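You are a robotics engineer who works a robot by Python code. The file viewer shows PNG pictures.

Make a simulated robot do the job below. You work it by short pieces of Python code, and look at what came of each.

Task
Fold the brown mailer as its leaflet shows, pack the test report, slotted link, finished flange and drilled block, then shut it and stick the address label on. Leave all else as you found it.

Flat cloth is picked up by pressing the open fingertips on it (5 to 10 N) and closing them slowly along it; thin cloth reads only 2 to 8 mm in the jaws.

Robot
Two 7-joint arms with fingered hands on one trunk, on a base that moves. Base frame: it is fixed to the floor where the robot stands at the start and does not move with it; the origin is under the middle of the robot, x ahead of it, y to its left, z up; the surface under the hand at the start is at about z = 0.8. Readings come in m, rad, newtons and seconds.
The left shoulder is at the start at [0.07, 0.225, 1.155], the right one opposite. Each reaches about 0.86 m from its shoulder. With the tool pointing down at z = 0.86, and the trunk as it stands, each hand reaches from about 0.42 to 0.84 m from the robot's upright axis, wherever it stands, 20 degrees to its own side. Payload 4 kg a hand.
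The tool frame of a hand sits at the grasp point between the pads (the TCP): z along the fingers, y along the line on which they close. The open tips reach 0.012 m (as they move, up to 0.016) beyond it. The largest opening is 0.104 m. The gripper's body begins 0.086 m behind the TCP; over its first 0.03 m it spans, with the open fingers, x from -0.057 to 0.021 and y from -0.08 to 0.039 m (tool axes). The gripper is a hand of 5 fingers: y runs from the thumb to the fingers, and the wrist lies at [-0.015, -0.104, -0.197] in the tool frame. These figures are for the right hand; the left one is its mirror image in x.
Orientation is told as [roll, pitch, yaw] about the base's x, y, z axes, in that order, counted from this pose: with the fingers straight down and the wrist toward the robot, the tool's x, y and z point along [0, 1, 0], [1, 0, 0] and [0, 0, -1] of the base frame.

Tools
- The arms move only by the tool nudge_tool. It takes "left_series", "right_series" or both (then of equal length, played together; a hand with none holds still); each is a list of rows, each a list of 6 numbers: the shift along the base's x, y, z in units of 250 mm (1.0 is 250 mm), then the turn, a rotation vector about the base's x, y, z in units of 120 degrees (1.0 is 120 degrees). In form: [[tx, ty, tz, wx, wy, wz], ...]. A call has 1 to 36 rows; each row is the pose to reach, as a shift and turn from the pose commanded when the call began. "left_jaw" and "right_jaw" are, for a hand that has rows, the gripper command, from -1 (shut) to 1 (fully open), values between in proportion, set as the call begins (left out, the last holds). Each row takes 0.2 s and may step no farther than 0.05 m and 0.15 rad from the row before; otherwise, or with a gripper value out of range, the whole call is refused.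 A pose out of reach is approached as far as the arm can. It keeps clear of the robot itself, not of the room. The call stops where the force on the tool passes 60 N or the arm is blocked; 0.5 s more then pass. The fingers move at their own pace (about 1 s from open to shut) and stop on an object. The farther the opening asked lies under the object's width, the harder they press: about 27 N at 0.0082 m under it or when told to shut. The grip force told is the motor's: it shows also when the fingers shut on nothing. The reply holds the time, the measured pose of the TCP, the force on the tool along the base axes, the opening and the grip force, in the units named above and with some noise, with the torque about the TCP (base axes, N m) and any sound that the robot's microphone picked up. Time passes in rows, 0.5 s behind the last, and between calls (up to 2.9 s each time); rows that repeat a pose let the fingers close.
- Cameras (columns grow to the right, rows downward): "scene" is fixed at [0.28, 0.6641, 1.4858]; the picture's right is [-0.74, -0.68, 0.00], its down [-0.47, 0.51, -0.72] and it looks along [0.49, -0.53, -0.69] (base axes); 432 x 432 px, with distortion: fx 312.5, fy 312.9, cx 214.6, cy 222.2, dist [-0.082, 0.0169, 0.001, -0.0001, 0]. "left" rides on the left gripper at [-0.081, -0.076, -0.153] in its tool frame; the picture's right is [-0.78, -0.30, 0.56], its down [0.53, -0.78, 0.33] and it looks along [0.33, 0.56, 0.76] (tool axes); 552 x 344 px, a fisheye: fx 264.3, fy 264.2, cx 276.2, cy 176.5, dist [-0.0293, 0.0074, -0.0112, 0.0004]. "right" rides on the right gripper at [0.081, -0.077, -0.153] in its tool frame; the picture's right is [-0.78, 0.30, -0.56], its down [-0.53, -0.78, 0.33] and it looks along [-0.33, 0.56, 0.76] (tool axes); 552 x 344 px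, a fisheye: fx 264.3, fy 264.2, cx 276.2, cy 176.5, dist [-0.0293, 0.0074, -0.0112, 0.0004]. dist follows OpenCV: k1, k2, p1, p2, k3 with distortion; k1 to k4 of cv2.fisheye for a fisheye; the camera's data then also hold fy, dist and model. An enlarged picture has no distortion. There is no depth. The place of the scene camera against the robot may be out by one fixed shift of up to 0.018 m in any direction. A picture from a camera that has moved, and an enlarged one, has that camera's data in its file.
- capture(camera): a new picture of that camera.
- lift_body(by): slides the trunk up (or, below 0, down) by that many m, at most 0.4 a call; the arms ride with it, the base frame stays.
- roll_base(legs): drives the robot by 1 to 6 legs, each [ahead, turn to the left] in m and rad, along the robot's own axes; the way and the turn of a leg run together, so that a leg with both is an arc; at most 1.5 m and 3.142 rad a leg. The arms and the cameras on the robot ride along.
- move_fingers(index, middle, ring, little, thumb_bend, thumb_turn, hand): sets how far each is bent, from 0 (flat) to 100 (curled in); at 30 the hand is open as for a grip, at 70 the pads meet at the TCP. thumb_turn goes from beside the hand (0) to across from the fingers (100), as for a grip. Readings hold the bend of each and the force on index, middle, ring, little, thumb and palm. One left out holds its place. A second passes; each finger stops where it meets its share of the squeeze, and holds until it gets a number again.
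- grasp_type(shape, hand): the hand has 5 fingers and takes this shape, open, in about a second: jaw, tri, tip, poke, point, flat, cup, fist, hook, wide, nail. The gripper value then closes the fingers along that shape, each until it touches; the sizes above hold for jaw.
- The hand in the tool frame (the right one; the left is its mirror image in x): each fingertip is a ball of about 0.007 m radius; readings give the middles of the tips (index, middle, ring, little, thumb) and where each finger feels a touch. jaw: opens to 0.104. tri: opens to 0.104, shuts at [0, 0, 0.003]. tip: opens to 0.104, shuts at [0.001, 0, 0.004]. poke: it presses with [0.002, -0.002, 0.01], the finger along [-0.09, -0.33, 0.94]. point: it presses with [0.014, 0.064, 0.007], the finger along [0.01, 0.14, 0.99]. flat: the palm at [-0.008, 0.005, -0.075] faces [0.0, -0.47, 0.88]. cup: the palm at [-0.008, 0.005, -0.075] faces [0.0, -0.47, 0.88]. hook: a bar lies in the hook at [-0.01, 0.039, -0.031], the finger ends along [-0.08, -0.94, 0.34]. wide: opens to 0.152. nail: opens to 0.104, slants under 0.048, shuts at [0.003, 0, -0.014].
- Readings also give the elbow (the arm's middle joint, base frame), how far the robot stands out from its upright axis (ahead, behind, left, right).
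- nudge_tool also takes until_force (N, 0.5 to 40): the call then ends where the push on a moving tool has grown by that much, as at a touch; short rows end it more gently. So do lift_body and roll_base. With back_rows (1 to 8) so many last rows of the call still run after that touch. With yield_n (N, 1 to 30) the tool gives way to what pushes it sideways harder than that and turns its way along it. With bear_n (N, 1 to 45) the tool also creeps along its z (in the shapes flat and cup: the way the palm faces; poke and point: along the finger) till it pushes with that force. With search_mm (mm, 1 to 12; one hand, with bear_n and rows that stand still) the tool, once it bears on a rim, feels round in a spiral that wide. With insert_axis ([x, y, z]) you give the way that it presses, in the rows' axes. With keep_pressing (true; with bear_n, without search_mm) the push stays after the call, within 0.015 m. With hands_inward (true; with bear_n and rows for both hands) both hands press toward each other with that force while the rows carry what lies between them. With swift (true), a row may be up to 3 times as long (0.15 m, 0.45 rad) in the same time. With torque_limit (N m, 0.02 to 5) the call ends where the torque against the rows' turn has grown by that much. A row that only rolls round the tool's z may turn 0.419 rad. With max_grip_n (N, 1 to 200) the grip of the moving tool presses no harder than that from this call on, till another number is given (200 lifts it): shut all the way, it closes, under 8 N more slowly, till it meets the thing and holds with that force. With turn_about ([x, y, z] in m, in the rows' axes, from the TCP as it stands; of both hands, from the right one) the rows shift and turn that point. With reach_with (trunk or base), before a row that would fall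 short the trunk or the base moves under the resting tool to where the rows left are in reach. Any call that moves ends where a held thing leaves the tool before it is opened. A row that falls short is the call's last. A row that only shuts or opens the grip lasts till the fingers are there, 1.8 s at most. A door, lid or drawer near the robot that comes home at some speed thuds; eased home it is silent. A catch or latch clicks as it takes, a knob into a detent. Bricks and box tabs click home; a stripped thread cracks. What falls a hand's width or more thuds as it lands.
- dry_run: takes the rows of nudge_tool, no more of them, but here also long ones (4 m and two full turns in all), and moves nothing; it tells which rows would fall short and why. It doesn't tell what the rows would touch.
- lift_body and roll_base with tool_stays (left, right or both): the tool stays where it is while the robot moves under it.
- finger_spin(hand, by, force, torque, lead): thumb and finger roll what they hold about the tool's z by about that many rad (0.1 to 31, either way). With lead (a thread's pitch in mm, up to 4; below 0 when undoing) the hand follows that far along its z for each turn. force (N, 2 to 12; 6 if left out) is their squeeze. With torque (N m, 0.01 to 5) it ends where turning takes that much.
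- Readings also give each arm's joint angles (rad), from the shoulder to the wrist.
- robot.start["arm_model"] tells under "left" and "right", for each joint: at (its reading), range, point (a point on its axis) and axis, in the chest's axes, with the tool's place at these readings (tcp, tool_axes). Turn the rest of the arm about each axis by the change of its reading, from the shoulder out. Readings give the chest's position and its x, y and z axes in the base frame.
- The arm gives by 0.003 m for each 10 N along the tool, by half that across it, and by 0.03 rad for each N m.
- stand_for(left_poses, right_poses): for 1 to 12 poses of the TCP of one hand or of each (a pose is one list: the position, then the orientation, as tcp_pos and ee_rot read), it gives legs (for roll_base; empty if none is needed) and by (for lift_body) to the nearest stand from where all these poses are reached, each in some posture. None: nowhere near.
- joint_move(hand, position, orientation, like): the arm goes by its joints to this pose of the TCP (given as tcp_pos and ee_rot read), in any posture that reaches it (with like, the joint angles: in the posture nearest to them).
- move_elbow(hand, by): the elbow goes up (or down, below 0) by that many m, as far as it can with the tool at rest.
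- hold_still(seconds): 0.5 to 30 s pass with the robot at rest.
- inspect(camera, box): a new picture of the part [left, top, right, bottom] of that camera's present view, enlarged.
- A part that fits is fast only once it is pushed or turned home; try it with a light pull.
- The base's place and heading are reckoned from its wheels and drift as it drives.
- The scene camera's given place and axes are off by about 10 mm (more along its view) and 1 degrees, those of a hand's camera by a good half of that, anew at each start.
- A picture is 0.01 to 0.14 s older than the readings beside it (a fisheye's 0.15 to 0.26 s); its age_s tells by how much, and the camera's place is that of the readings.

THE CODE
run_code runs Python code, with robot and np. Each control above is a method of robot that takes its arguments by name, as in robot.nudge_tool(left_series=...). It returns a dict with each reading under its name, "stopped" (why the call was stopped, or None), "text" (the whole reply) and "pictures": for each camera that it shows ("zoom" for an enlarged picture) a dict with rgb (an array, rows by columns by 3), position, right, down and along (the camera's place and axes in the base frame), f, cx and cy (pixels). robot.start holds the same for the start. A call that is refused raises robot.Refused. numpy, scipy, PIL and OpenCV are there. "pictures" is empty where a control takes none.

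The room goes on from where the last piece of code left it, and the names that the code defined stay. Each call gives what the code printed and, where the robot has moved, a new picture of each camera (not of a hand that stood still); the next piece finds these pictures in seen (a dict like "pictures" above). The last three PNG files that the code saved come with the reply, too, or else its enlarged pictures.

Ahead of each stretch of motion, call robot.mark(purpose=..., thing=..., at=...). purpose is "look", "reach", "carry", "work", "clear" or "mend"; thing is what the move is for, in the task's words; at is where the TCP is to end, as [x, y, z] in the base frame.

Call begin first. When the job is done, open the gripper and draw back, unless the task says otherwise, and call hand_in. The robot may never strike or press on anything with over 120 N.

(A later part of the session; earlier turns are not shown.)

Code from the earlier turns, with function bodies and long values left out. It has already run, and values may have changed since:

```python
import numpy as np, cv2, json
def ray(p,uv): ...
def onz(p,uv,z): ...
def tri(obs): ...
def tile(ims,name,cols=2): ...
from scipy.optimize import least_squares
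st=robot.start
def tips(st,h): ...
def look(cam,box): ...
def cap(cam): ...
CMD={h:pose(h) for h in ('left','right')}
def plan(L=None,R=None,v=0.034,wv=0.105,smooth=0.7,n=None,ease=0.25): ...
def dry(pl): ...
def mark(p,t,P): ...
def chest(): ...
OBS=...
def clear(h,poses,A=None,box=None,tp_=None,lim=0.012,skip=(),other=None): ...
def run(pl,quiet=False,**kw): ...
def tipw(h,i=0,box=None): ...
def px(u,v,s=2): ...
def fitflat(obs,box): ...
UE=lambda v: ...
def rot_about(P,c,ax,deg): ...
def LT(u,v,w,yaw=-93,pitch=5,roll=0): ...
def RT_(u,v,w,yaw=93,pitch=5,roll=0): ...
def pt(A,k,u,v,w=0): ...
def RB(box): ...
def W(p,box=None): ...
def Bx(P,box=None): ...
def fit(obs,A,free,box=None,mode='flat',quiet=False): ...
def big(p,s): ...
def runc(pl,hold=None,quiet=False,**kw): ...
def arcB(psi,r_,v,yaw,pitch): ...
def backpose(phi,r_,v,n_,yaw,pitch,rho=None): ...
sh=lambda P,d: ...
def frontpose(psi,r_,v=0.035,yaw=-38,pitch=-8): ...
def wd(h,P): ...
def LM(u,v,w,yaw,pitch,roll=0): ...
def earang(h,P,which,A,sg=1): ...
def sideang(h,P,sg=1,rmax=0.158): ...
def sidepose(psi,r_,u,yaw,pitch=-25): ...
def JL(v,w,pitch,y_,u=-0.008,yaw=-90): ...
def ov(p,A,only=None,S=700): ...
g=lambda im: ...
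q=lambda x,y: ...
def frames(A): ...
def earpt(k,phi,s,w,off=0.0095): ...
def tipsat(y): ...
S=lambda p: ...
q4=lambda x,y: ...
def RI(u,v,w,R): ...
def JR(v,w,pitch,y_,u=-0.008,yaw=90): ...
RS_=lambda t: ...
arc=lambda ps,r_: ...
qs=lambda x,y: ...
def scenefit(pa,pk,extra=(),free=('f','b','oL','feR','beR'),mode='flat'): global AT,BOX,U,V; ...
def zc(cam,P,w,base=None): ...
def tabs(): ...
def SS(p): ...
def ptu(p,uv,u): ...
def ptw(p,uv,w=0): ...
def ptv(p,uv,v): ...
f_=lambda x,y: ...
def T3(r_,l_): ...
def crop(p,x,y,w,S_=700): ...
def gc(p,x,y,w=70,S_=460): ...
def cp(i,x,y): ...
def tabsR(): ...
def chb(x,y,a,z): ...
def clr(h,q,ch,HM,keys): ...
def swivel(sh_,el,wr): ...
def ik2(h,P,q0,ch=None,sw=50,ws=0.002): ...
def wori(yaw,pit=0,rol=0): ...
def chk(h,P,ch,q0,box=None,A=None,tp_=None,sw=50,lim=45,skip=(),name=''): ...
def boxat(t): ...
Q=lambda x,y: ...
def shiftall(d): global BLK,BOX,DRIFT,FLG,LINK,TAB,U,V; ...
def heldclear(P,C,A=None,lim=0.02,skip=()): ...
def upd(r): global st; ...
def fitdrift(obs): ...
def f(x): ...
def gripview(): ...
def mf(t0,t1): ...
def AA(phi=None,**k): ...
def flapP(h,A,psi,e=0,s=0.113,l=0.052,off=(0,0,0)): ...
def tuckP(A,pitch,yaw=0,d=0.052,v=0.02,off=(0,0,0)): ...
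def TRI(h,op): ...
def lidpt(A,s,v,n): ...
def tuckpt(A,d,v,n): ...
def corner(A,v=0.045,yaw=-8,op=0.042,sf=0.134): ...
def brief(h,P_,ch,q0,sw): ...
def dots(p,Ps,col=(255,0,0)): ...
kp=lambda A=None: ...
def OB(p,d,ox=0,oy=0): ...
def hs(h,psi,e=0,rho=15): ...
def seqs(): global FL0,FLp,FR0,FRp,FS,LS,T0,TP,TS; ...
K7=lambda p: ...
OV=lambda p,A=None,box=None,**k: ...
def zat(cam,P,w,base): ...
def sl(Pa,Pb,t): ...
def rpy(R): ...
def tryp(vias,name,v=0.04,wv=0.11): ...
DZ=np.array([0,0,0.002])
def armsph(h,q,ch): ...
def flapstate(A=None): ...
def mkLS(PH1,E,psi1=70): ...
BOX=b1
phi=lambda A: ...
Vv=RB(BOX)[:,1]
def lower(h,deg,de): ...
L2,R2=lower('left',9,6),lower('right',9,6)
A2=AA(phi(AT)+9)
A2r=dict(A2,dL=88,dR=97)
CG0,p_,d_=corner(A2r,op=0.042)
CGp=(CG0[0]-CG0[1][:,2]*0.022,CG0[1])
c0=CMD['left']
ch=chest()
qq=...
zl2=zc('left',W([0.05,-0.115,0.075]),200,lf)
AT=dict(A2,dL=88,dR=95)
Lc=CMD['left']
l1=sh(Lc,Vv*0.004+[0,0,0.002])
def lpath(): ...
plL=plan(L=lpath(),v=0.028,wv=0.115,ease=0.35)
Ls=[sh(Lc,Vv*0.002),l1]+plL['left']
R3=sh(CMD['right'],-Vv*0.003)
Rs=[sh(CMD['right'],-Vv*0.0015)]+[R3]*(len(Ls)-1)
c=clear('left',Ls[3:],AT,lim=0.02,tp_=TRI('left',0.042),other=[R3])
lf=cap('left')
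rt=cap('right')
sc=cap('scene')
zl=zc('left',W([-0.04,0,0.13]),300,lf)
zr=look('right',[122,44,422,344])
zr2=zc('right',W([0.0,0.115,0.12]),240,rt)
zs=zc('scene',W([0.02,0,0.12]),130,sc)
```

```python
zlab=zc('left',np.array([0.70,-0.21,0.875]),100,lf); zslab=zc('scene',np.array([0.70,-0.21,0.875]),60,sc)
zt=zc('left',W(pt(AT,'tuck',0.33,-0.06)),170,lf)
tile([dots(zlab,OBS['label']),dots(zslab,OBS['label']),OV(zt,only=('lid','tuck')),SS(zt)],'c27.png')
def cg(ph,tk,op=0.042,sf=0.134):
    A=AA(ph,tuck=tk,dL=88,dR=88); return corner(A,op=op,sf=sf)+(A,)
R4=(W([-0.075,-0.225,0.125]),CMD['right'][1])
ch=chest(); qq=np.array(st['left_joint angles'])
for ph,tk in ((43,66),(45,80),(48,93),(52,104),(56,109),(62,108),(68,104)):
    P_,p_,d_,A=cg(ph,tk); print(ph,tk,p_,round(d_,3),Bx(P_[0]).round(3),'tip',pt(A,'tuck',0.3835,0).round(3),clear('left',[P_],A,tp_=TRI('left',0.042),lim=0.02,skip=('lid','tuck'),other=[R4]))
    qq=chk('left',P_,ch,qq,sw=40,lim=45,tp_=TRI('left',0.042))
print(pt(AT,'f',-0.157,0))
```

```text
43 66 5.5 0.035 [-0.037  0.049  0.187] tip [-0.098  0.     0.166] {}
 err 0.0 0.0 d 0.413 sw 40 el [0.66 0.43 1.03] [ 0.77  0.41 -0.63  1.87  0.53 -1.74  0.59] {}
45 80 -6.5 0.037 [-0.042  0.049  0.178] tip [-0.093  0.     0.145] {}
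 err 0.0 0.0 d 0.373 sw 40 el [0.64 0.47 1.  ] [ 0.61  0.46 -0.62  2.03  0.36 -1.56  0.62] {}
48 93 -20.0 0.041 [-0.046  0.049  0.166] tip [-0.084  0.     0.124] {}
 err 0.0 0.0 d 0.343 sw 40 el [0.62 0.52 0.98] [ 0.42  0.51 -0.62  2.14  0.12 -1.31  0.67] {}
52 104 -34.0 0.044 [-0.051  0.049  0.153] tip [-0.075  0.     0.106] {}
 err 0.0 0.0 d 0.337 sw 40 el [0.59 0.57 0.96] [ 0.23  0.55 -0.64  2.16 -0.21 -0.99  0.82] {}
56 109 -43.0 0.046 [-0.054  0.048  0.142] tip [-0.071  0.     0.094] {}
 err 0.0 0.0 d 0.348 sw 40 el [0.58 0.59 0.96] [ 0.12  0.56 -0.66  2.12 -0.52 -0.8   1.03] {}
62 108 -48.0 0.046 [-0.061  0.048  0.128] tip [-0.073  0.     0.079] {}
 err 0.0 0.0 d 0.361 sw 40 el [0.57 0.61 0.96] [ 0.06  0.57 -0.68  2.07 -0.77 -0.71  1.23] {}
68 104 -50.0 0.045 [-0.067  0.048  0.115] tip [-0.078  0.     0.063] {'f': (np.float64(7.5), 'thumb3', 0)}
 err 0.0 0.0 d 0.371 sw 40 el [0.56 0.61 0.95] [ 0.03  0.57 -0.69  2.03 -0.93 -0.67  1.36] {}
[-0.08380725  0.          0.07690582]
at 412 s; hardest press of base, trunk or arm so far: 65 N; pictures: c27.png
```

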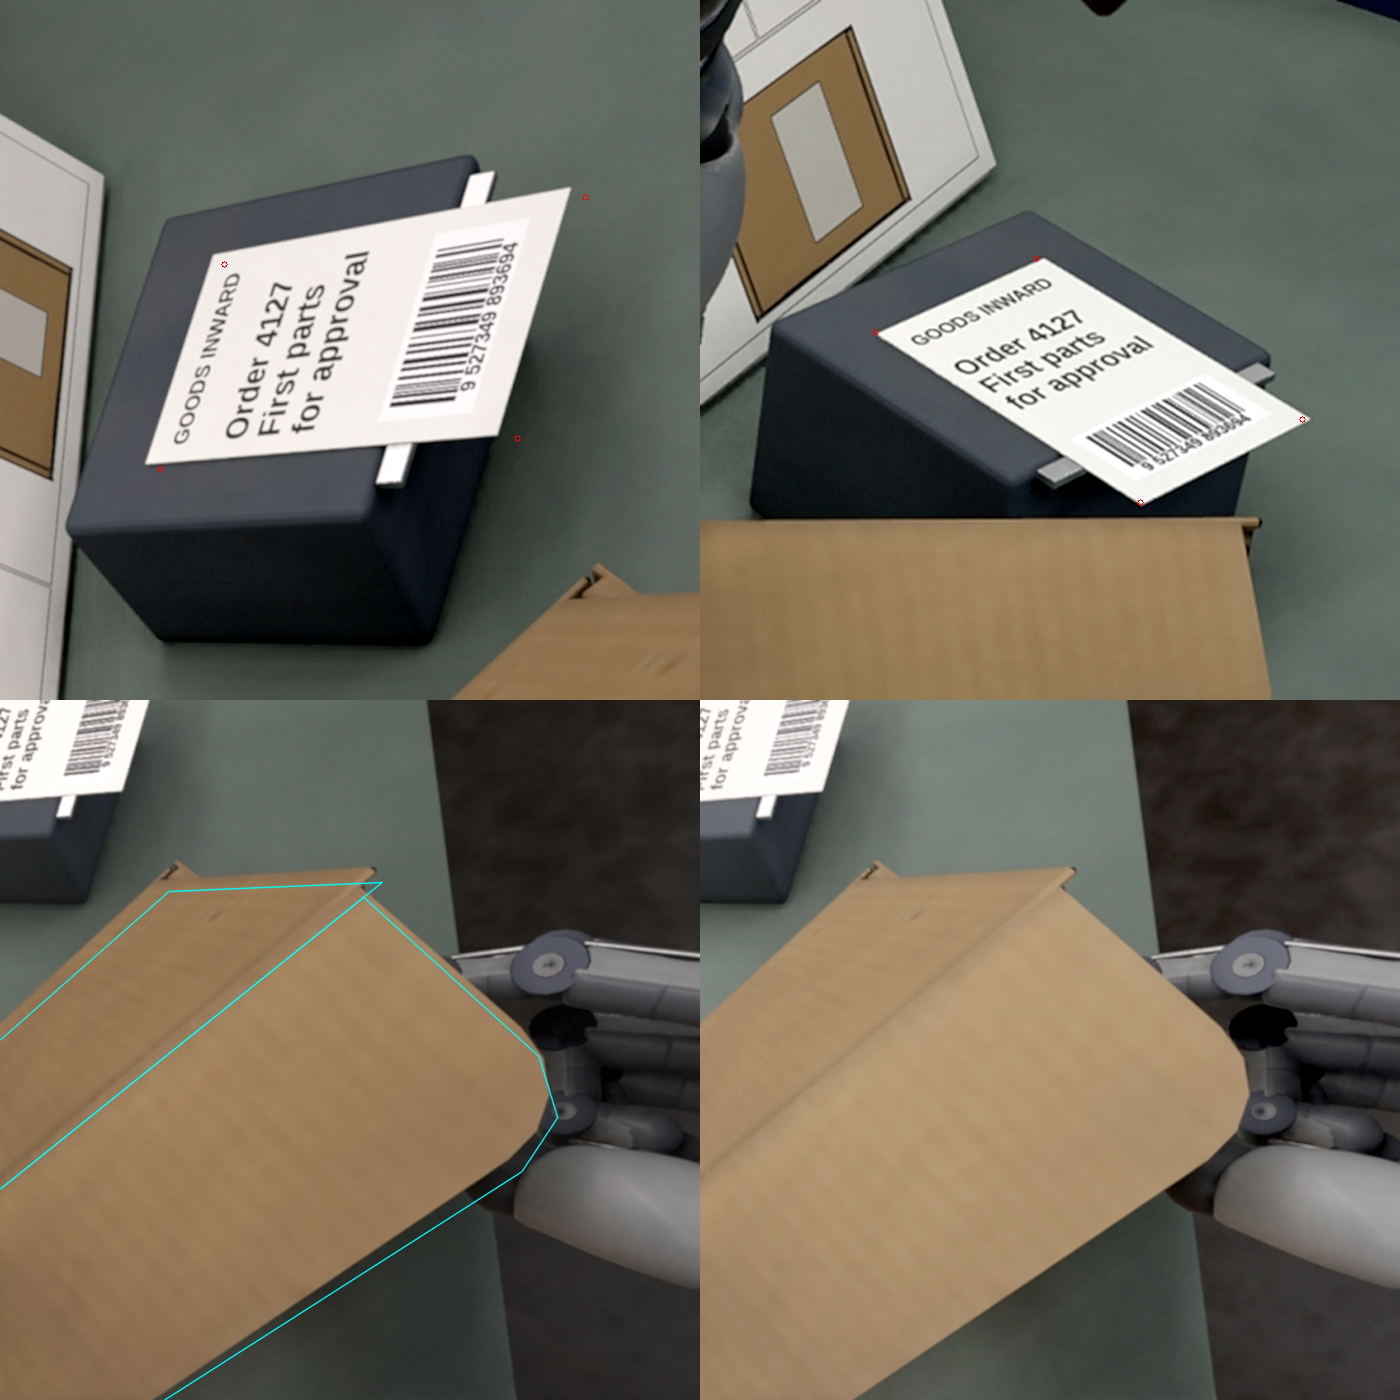

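```python
LABOBS={'fl':[(zlab,q(147,464)),(zslab,qs(177,333))],'fr':[(zlab,q(213,254)),(zslab,qs(344,258))],'nr':[(zlab,q(570,187)),(zslab,qs(610,419))],'nl':[(zlab,q(497,436)),(zslab,qs(441,505))]}
for k,o in LABOBS.items(): print(k,onz(*o[0],0.875).round(4),onz(*o[1],0.875).round(4),tri(o)[0].round(4))
BOX=dict(BOX,c=W([0.002,0,0]))
C1=sh(cg(44,68)[0],DZ*0.5)
mark('reach','front tuck of the mailer lid',C1[0])
r=run(plan(L=[C1],n=4),max_grip_n=25); print(st['left_touch'],st['left_fingertips']); flapstate()
lf=cap('left'); rt=cap('right'); zr2=zc('right',W([-0.04,0.06,0.16]),160,rt); zl=zc('left',tips(st,'left')[4],200,lf)
tile([SS(zl),SS(zr2)],'c28.png')
```

```text
fl [ 0.755  -0.1893  0.875 ] [ 0.7491 -0.186   0.875 ] [ 0.7567 -0.1955  0.8683]
fr [ 0.7395 -0.2643  0.875 ] [ 0.7331 -0.2602  0.875 ] [ 0.749  -0.2881  0.8555]
nr [ 0.6278 -0.2401  0.875 ] [ 0.6218 -0.2364  0.875 ] [ 0.6305 -0.2575  0.8597]
nl [ 0.6438 -0.1649  0.875 ] [ 0.6375 -0.1617  0.875 ] [ 0.6457 -0.1763  0.8628]
NOTE ['hardest press of base, trunk or arm so far: 65 N', 'stops so far: 1']
t 413.4 stopped None
left [0.665, 0.0905, 0.9861] [  0.1   3.  -57.1] F [-0.1, 0.8, 1.6] T [0.01, 0.03, 0.02] ff [0.9, 0.0, 0.0, 0.1, 0.9, 0.0] op 0.042 q [0.99, 0.621, -0.988, 1.906, 0.716, -1.531, 0.857]
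[[-0.0094, 0.0243, 0.0079], None, None, None, [0.0028, -0.029, 0.0101]] [[-0.0087, 0.0276, 0.0036], [0.0086, 0.0284, 0.0044], [0.0252, -0.0076, -0.0553], [0.0363, -0.0088, -0.0618], [-0.0001, -0.0297, 0.0024]]
left box [-0.042   0.0478  0.1813] s 0.1567 l 0.0664 ang 167.2 F [-0.7  0.4  1.6] el [0.714, 0.4603, 1.0946]
right box [-0.0417 -0.1069  0.1125] s 0.1061 l 0.0617 ang 95.2 F [-0.4 -2.4 -0.3] el [0.1221, 0.0921, 0.9373]
at 413 s; hardest press of base, trunk or arm so far: 65 N; pictures: scene, left, c28.png
```

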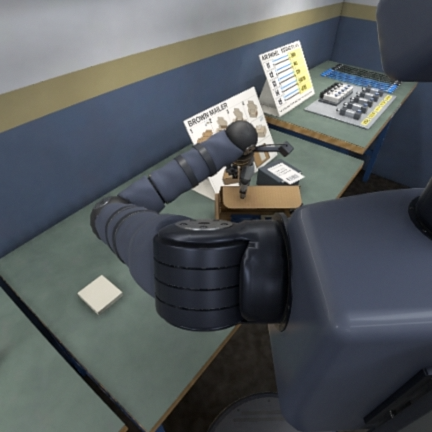

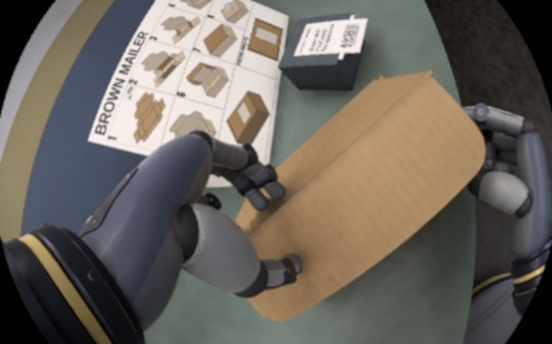

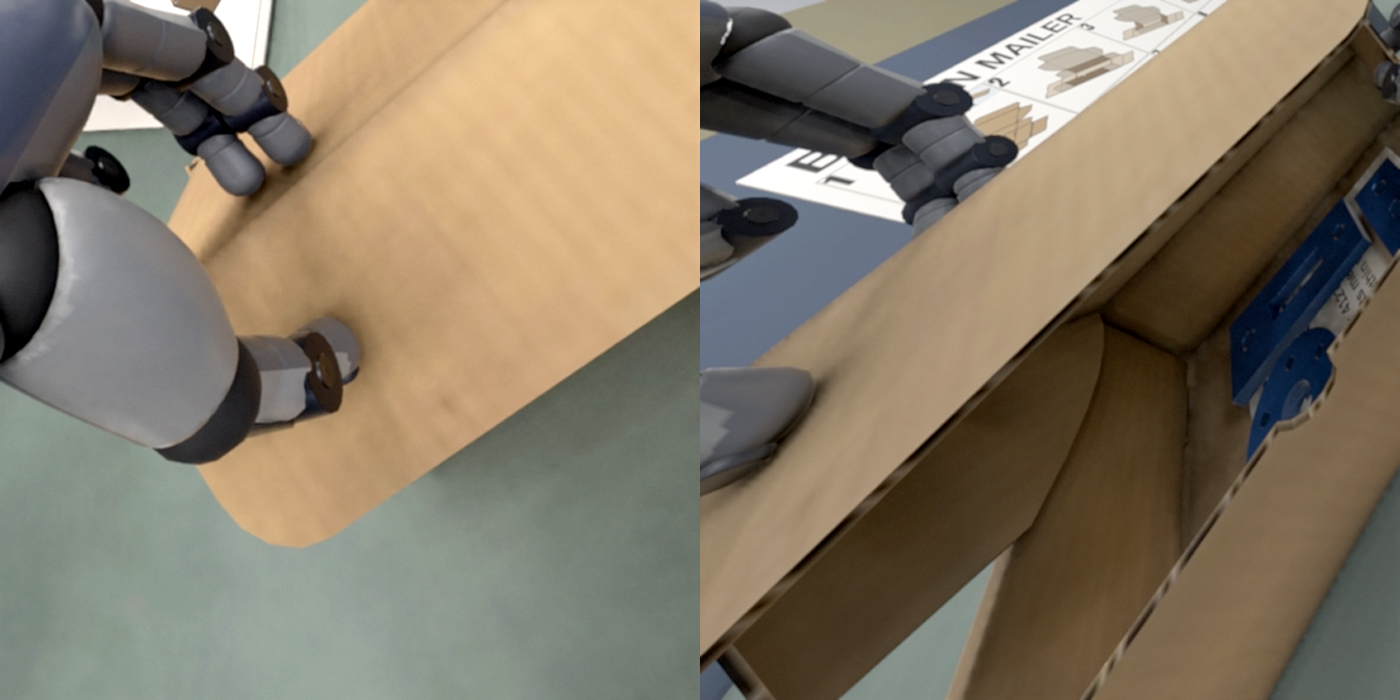

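```python
Rc=CMD['right']; r1=sh(Rc,-Vv*0.002)
CMD['right']=r1; plR=plan(R=[(W([-0.072,-0.123,0.12]),Rc[1]),(W([-0.085,-0.165,0.124]),Rc[1]),R4],v=0.02,ease=0.5); CMD['right']=Rc
Rs=[sh(Rc,-Vv*0.001),r1]+plR['right']
FC=[cg(ph,tk,sf=0.132) for ph,tk in ((45.5,80),(48,93),(51,103),(53,108))]
plL=plan(L=[f[0] for f in FC],n=11,smooth=0.4,ease=0.5)
Ls=[CMD['left']]*6+plL['left']; Rs=Rs+[R4]*(len(Ls)-len(Rs)); print(len(Ls),len(plR['right']))
for i in range(2,len(Ls)): 
    c=clear('right',[Rs[i]],AA(44,tuck=68),lim=0.02,tp_=TRI('right',0.036),other=[Ls[i]])
    if c: print(i,c)
r=dry({'left':Ls,'right':Rs}); assert 'every row' in r['text']
mark('work','front tuck of the mailer lid',FC[-1][0][0])
runc({'left':Ls,'right':Rs},right_jaw=2*0.036/0.104-1); print(st['left_touch'],st['left_fingertips'],st['left_elbow'],(RB(BOX).T@np.array(st['left_ft_force'])).round(1))
A_=AA(53,tuck=103,dL=88,dR=88)
lf=cap('left'); rt=cap('right'); zr2=zc('right',W([-0.06,-0.05,0.11]),200,rt); zl=zc('left',W([-0.06,-0.03,0.11]),260,lf)
tile([SS(zl),SS(zr2),OV(zl,A_),OV(zr2,A_)],'c29.png')
```

```text
17 7
2 {'dR': (np.float64(8.1), 'thumb3', 0)}
3 {'dR': (np.float64(9.3), 'thumb3', 0)}
DRY every row is in reach
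left fingertips at the last pose, as now bent (base frame): [[0.665, 0.072, 0.963], [0.68, 0.081, 0.964], [0.659, 0.143, 0.99], [0.665, 0.154, 0.995], [0.647, 0.116, 0.93]]
right fingertips at the last pose, as now bent (base frame): [[0.437, -0.066, 0.936], [0.434, -0.063, 0.918], [0.374, -0.027, 0.918], [0.366, -0.025, 0.908], [0.442, -0.053, 0.926]]
right off by [-0.0012  0.0028  0.0016] 0.005
NOTE ['hardest press of base, trunk or arm so far: 65 N', 'stops so far: 1']
t 417.1 stopped None
left [0.6584, 0.0974, 0.9517] [  0.3 -36.3 -57.6] F [-0.1, 1.7, 1.3] T [0.08, 0.06, 0.03] ff [0.1, 0.0, 0.1, 0.0, 3.0, 0.0] op 0.041 q [0.545, 0.78, -1.065, 2.152, -0.321, -1.058, 1.267]
right [0.4341, -0.0581, 0.9282] [  76.3  -12.5 -116.5] F [0.0, 0.1, 0.1] T [-0.01, 0.02, 0.01] ff [0.0, 0.0, 0.1, 0.0, 0.0, 0.0] op 0.036 q [0.257, 0.597, -1.115, 1.977, 2.11, 1.429, -0.297]
[None, None, None, None, [0.0051, -0.0304, 0.0119]] [[-0.0087, 0.0276, 0.0036], [0.0086, 0.0284, 0.0044], [0.0252, -0.0076, -0.0553], [0.0363, -0.0088, -0.0618], [0.0004, -0.0282, 0.0029]] [0.6748, 0.5645, 1.0284] [-1.4  1.   1.3]
at 417 s; hardest press of base, trunk or arm so far: 65 N; pictures: scene, right, left, c29.png
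```

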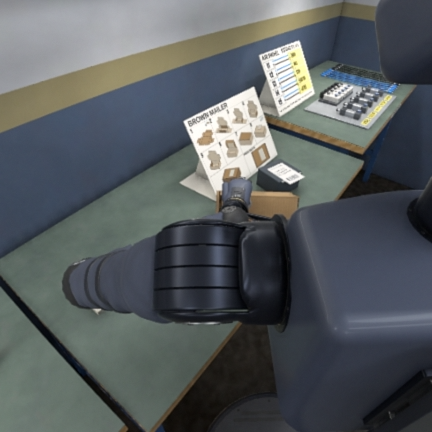

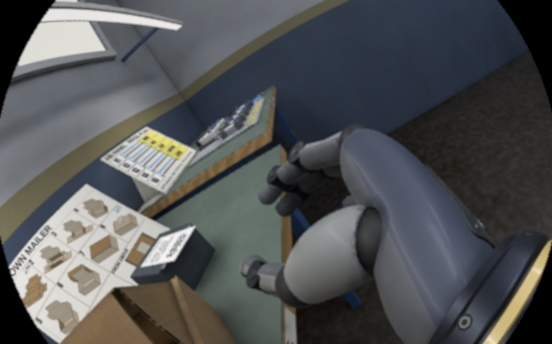

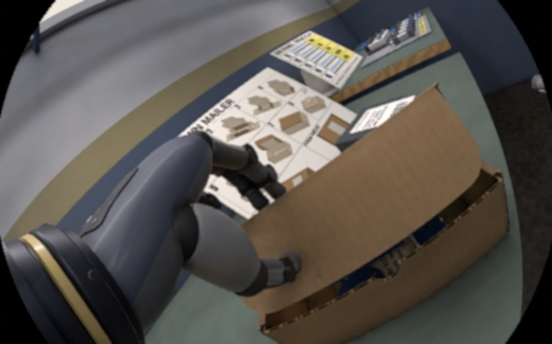

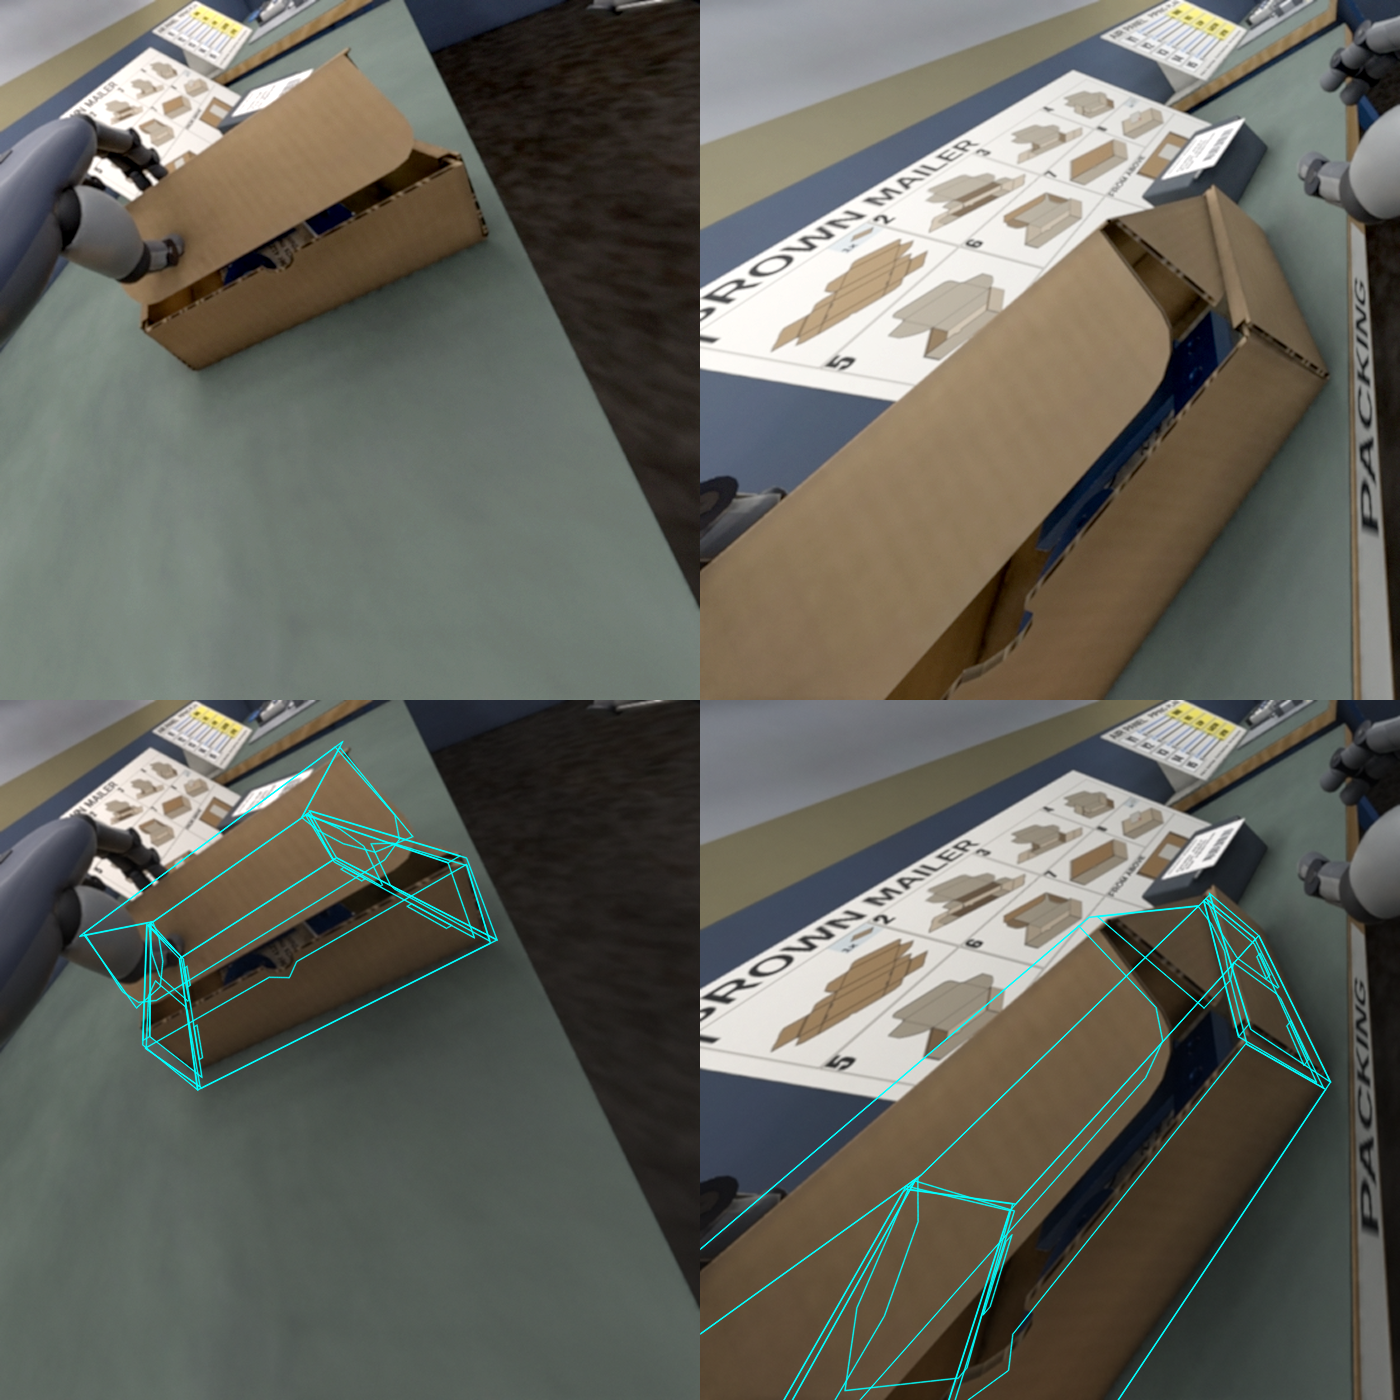

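```python
def fit2(obs,lines,A,free,box=None):
    box=box or BOX
    def un(x):
        b=dict(box); b['c']=np.array(box['c'],float); b['c'][:2]+=x[:2]; b['a']=box['a']+x[2]
        a=dict(A); a.update({k:A.get(k,0)+np.degrees(x[3+i]) for i,k in enumerate(free)}); return b,a
    def f(x):
        b,a=un(x); r=[]
        for p,uv,k,u,v in obs:
            d=ray(p,uv); e=W(pt(a,k,u,v),b)-p['position']; r.append(e-d*(e@d))
        for p,uv,k,u in lines:
            d=ray(p,uv); P0=W(pt(a,k,u,0),b); t=RB(b)[:,1]; n=np.cross(d,t); n/=np.linalg.norm(n); r.append([(P0-p['position'])@n,0,0])
        return np.r_[np.concatenate(r)*1000,x*0.5]
    s=least_squares(f,np.zeros(3+len(free)),loss='soft_l1',f_scale=2); b,a=un(s.x)
    print('res mm',np.linalg.norm(f(s.x)[:3*(len(obs)+len(lines))].reshape(-1,3),axis=1).round(1))
    print({k:round(float(a[k]),1) for k in free},'phi',round(phi(a),1),'shift',Bx(b['c'],box).round(4),'turn',round(np.degrees(b['a']-box['a']),1))
    return b,a
obs=[(zl,q(349,50),'lid',.3115,-.1125),(zl,q(462,155),'f',-.157,-.121),(zl,q(487,235),'f',-.08,-.121),(zl,q(143,326),'f',-.157,.121),(zl,q(191,369),'f',-.08,.121),(zl,q(281,268),'f',-.147,0),
(zr2,q(406,224),'lid',.3115,-.1125),(zr2,q(513,188),'oR',.08,-.202),(zr2,q(514,303),'dR',.2806,-.1813),(zr2,q(546,333),'f',-.157,-.121),(zr2,q(627,376),'f',-.08,-.121)]
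lines=[(zl,q(372,181),'tuck',.3835),(zl,q(200,283),'tuck',.3835),(zr2,q(400,467),'tuck',.3835),(zr2,q(200,685),'tuck',.3835),(zr2,q(5,568),'lid',.3115),(zl,q(190,168),'lid',.3115)]
b1,a1=fit2(obs,lines,A_,['lid','tuck','f'])
print('tip',pt(a1,'tuck',.3835,0).round(4),'wall',pt(a1,'f',-.157,0).round(4))
for i in (0,1,4):
    T=Bx(tips(st,'left')[i],b1); k='tuck' if i==4 else 'lid'; print(i,T.round(4),(np.linalg.inv(frames(a1)[k])@np.r_[T,1]).round(4))
z9=zc('left',W([-0.075,-0.09,0.09]),90,lf); z10=zc('right',W([-0.07,-0.1,0.1]),110,rt)
tile([OV(zl,a1,b1,only=('lid','tuck','f')),OV(zr2,a1,b1,only=('lid','tuck','f','dR')),SS(z9),SS(z10)],'c30.png')
```

```text
res mm [1.  3.5 2.8 3.5 7.9 2.3 0.4 1.9 2.2 1.5 3.1 1.8 0.  2.6 0.5 0.6 2.2]
{'lid': 53.3, 'tuck': 90.4, 'f': 88.3} phi 56.6 shift [ 0.0084 -0.0035  0.    ] turn -1.8
tip [-0.0925  0.      0.1016] wall [-0.0823  0.      0.077 ]
0 [-0.0374  0.0374  0.1635] [ 0.299   0.0374 -0.01    1.    ]
1 [-0.0343  0.0545  0.1634] [ 0.2964  0.0545 -0.0117  1.    ]
4 [-0.0814  0.0518  0.1311] [ 0.3527  0.0518 -0.0067  1.    ]
at 417 s; hardest press of base, trunk or arm so far: 65 N; pictures: c30.png
```

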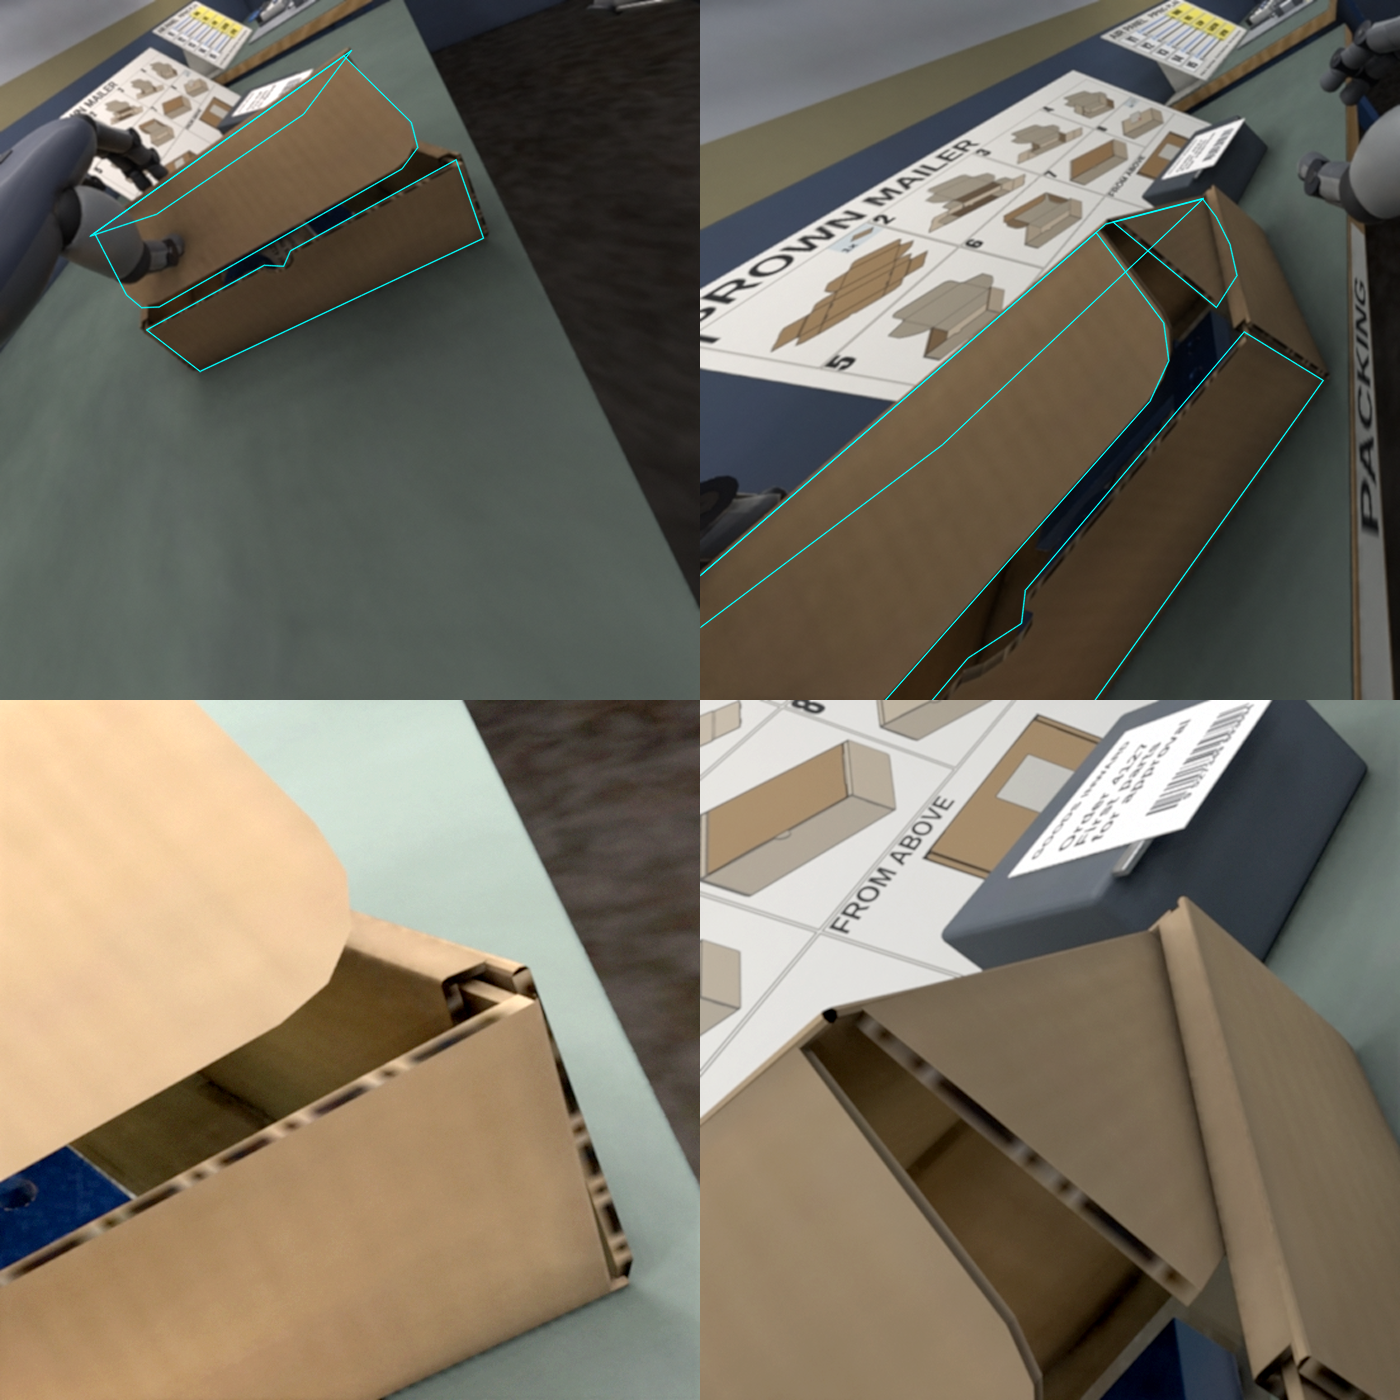

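```python
BOX=b1; AT=a1; Vv=RB(BOX)[:,1]; Uu=RB(BOX)[:,0]
def tmove(P,du,dw,dp):
    th=P[0]+P[1]@np.array(st['left_fingertips'][4]); Q=rot_about(P,th,Vv,dp); return sh(Q,Uu*du+[0,0,dw])
Lc=CMD['left']; m1=tmove(Lc,0.008,-0.005,0.5); m2=tmove(Lc,0.013,-0.0135,-2.0)
mark('work','front tuck of the mailer lid',m2[0])
runc(plan(L=[m1,m2],n=6,smooth=0.2,ease=0.4)); print(st['left_touch'],st['left_fingertips'],(RB(BOX).T@np.array(st['left_ft_force'])).round(1))
A_=AA(59,tuck=103,b=91); A_['lid']=58
lf=cap('left'); rt=cap('right'); zr2=zc('right',W([-0.06,-0.05,0.11]),200,rt); zl=zc('left',W([-0.06,-0.03,0.11]),220,lf)
tile([SS(zl),SS(zr2),OV(zl,A_,only=('lid','tuck','f')),OV(zr2,A_,only=('lid','tuck','f','dR'))],'c31.png')
```

```text
NOTE ['hardest press of base, trunk or arm so far: 65 N', 'stops so far: 1']
t 418.6 stopped None
left [0.6658, 0.0893, 0.9374] [  0.5 -38.3 -57.6] F [-2.2, 2.7, 2.4] T [0.05, 0.05, 0.05] ff [0.1, 0.0, 0.0, 0.0, 3.5, 0.1] op 0.0426 q [0.517, 0.756, -1.061, 2.084, -0.408, -0.993, 1.309]
right [0.4339, -0.058, 0.9282] [  76.3  -12.5 -116.5] F [0.9, 0.2, 1.0] T [-0.01, -0.03, -0.03] ff [0.0, 0.0, 0.0, 0.1, 0.0, 0.0] op 0.036 q [0.257, 0.597, -1.115, 1.977, 2.11, 1.429, -0.297]
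[None, None, None, None, [0.0016, -0.0283, 0.0107]] [[-0.0087, 0.0276, 0.0036], [0.0086, 0.0284, 0.0044], [0.0252, -0.0076, -0.0553], [0.0363, -0.0088, -0.0618], [-0.0005, -0.0294, 0.0037]] [-3.5 -0.   2.4]
at 419 s; hardest press of base, trunk or arm so far: 65 N; pictures: scene, left, c31.png
```

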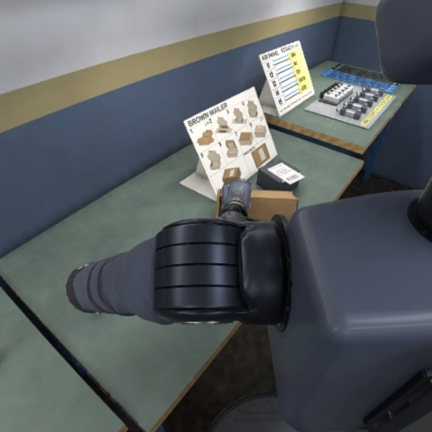

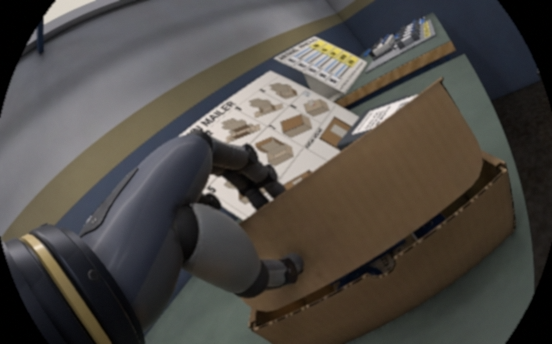

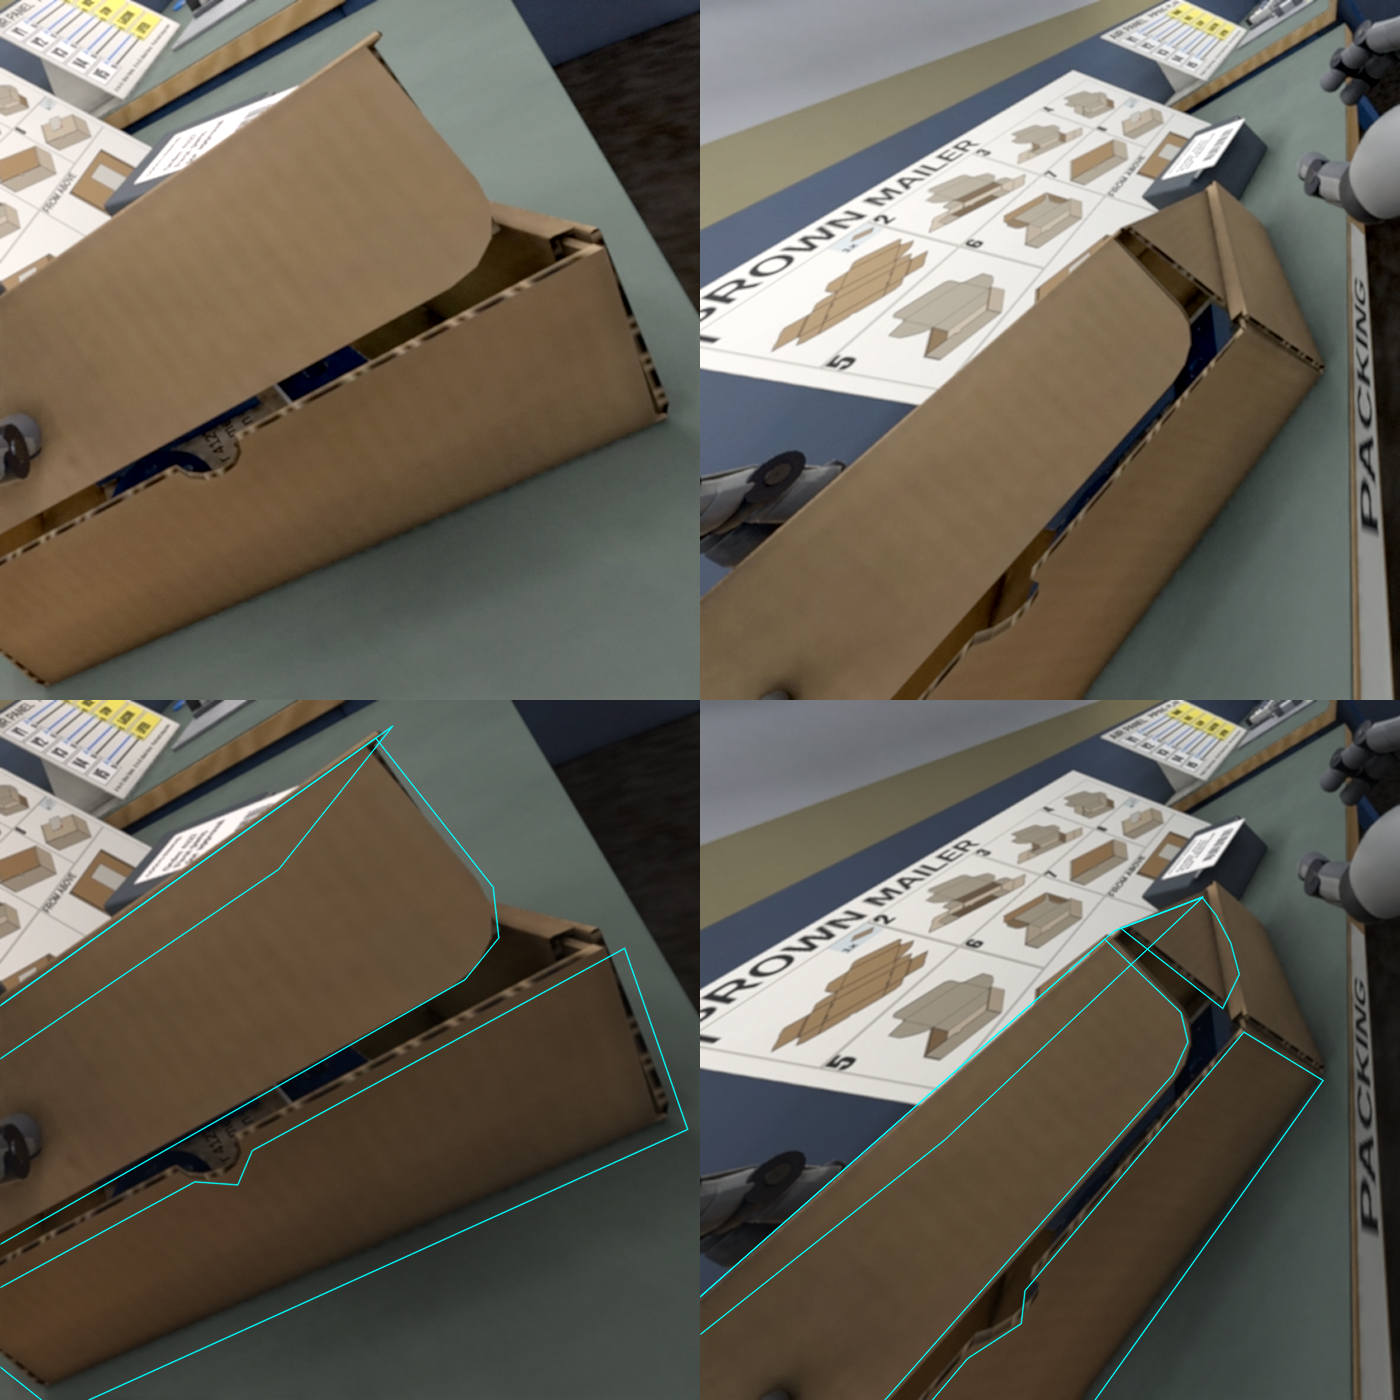

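```python
obs=[(zl,q(377,34),'lid',.3115,-.1125),(zl,q(607,247),'f',-.157,-.121),(zl,q(662,418),'f',-.08,-.121),(zl,q(47,683),'f',-.08,.121),(zl,q(222,477),'f',-.147,0),
(zr2,q(424,230),'lid',.3115,-.1125),(zr2,q(513,182),'oR',.08,-.202),(zr2,q(524,303),'dR',.2806,-.1813),(zr2,q(541,323),'f',-.157,-.121),(zr2,q(622,369),'f',-.08,-.121)]
lines=[(zl,q(450,286),'tuck',.3835),(zl,q(100,485),'tuck',.3835),(zr2,q(420,452),'tuck',.3835),(zr2,q(205,683),'tuck',.3835),(zr2,q(20,580),'lid',.3115),(zl,q(10,290),'lid',.3115),(zl,q(10,556),'f',-.157),(zr2,q(235,690),'f',-.157)]
b1,a1=fit2(obs,lines,A_,['lid','tuck','f','b'])
print('tip',pt(a1,'tuck',.3835,0).round(4),'wall',pt(a1,'f',-.157,0).round(4),'hinge',pt(a1,'lid',.157,0).round(4))
for i in (0,1,4):
    T=Bx(tips(st,'left')[i],b1); k='tuck' if i==4 else 'lid'; print(i,T.round(4),(np.linalg.inv(frames(a1)[k])@np.r_[T,1]).round(4))
z9=zc('left',W([-0.07,-0.09,0.09]),90,lf); z10=zc('right',W([-0.06,-0.1,0.1]),100,rt)
tile([OV(zl,a1,b1,only=('lid','tuck','f')),OV(zr2,a1,b1,only=('lid','tuck','f','dR')),SS(z9),SS(z10)],'c32.png')
```

```text
res mm [1.4 0.5 0.5 3.  2.3 2.5 1.  0.8 1.8 3.2 2.4 1.  3.7 1.  0.4 2.2 1.9 3. ]
{'lid': 60.0, 'tuck': 92.3, 'f': 86.5, 'b': 90.3} phi 60.2 shift [ 0.0084 -0.0005  0.    ] turn -1.1
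tip [-0.0877  0.      0.0898] wall [-0.0847  0.      0.0769] hinge [0.0796 0.     0.077 ]
0 [-0.036  0.038  0.15 ] [ 0.2936  0.038  -0.006   1.    ]
1 [-0.0332  0.0551  0.15  ] [ 0.2912  0.0551 -0.0074  1.    ]
4 [-0.0797  0.0505  0.1147] [ 0.3577  0.0505 -0.0044  1.    ]
at 419 s; hardest press of base, trunk or arm so far: 65 N; pictures: c32.png
```

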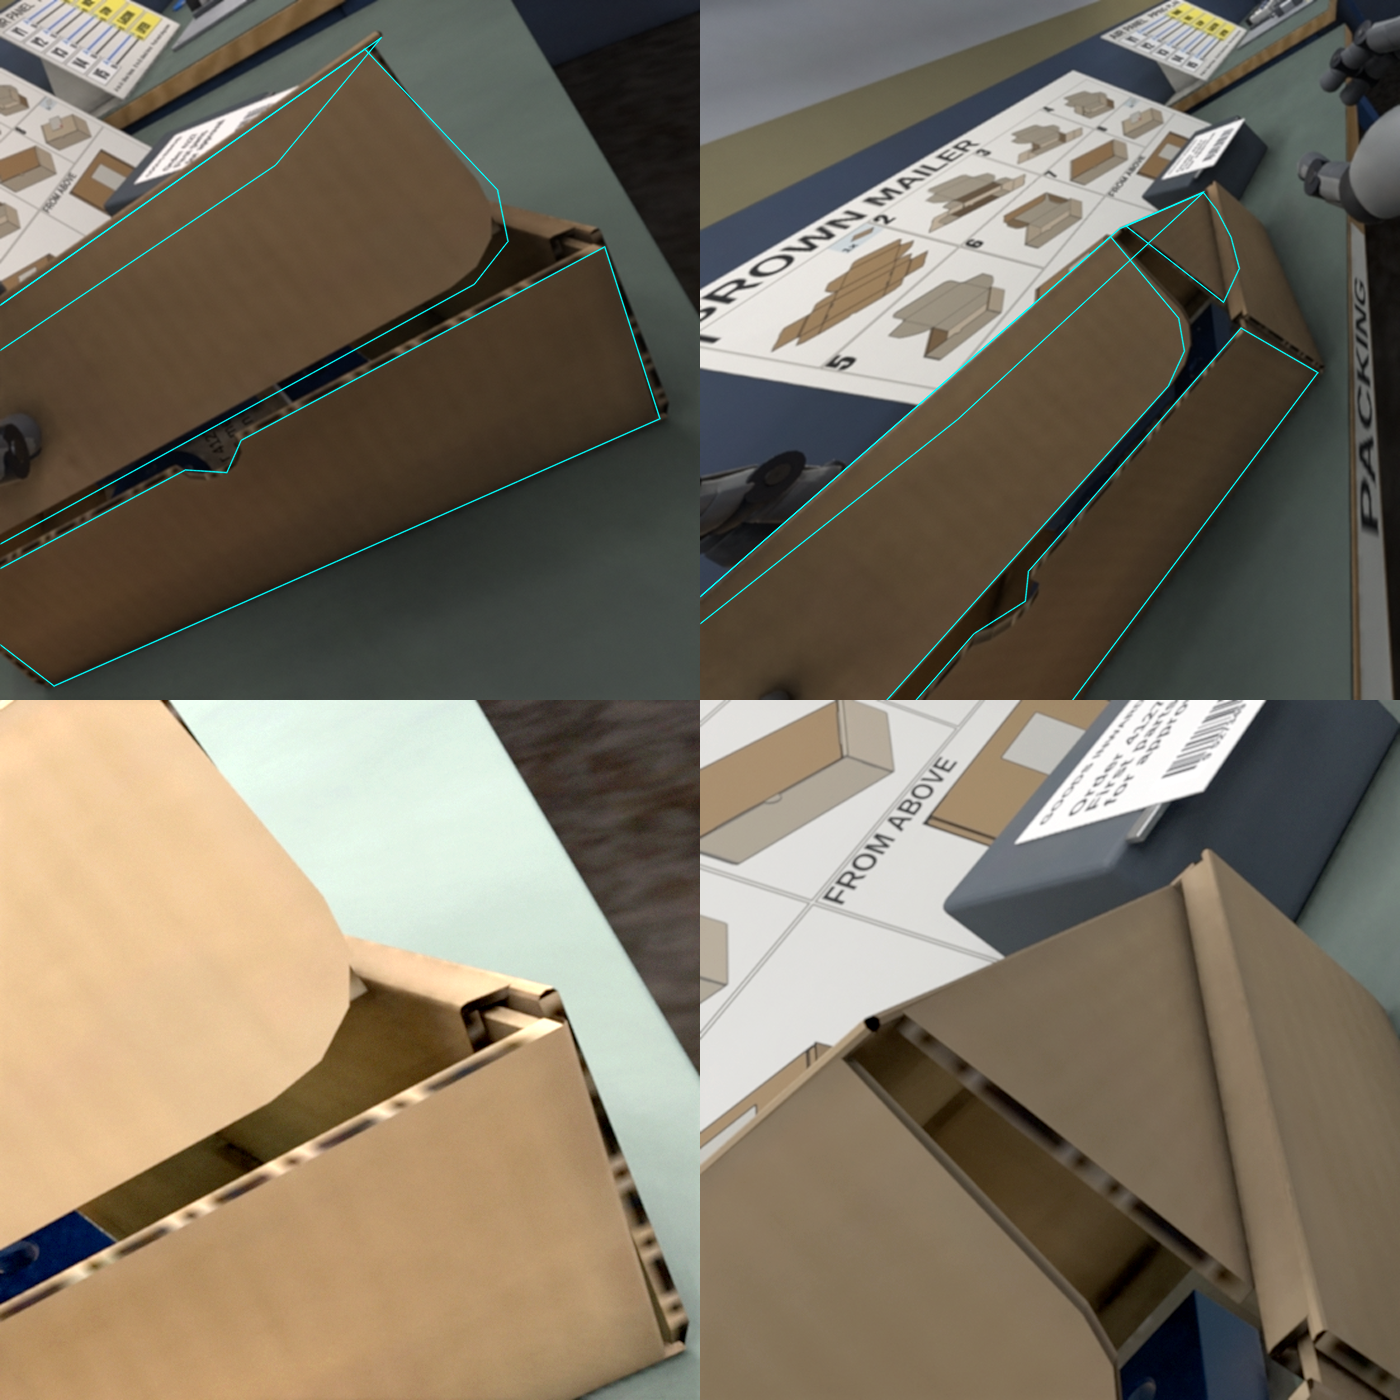

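```python
BOX=b1; AT=a1; Vv=RB(BOX)[:,1]; Uu=RB(BOX)[:,0]
Lc=CMD['left']; fp=Lc[0]+Lc[1]@np.array([0,0.0255,0.004])
m1=sh(rot_about(Lc,fp,Vv,-3.0),Lc[1][:,1]*0.0015)
print(Bx(m1[0])-Bx(Lc[0]))
mark('work','front tuck of the mailer lid',m1[0])
runc(plan(L=[m1],n=4),left_jaw=2*0.0365/0.104-1,max_grip_n=14); print(st['left_touch'],st['left_fingertips'],(RB(BOX).T@np.array(st['left_ft_force'])).round(1))
A_=AA(60,tuck=101)
lf=cap('left'); rt=cap('right'); zr2=zc('right',W([-0.06,-0.05,0.11]),200,rt); zl=zc('left',W([-0.06,-0.03,0.11]),220,lf)
tile([SS(zl),SS(zr2),OV(zl,A_,only=('lid','tuck','f')),OV(zr2,A_,only=('lid','tuck','f','dR'))],'c33.png')
```

```text
[ 0.00186656 -0.00010712 -0.0002191 ]
NOTE ['hardest press of base, trunk or arm so far: 65 N', 'stops so far: 1']
t 420.0 stopped None
left [0.6669, 0.088, 0.9378] [  0.4 -41.3 -57.6] F [-2.5, 3.1, 2.4] T [0.02, 0.02, 0.02] ff [1.8, 1.5, 0.1, 0.0, 3.8, 0.0] op 0.038 q [0.483, 0.749, -1.051, 2.065, -0.503, -0.96, 1.356]
right [0.434, -0.0582, 0.9281] [  76.3  -12.5 -116.5] F [-0.2, -0.1, 0.3] T [-0.01, 0.01, 0.04] ff [0.0, 0.1, 0.0, 0.0, 0.0, 0.0] op 0.036 q [0.257, 0.597, -1.115, 1.977, 2.11, 1.429, -0.297]
[[-0.0085, 0.0208, 0.0066], [0.0077, 0.0201, 0.0059], None, None, [0.0031, -0.0264, 0.0099]] [[-0.008, 0.0258, 0.0039], [0.0085, 0.025, 0.0047], [0.0255, -0.0066, -0.0598], [0.0362, -0.0068, -0.0659], [0.0005, -0.0266, 0.0021]] [-4.  -0.1  2.4]
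at 420 s; hardest press of base, trunk or arm so far: 65 N; pictures: scene, left, c33.png
```

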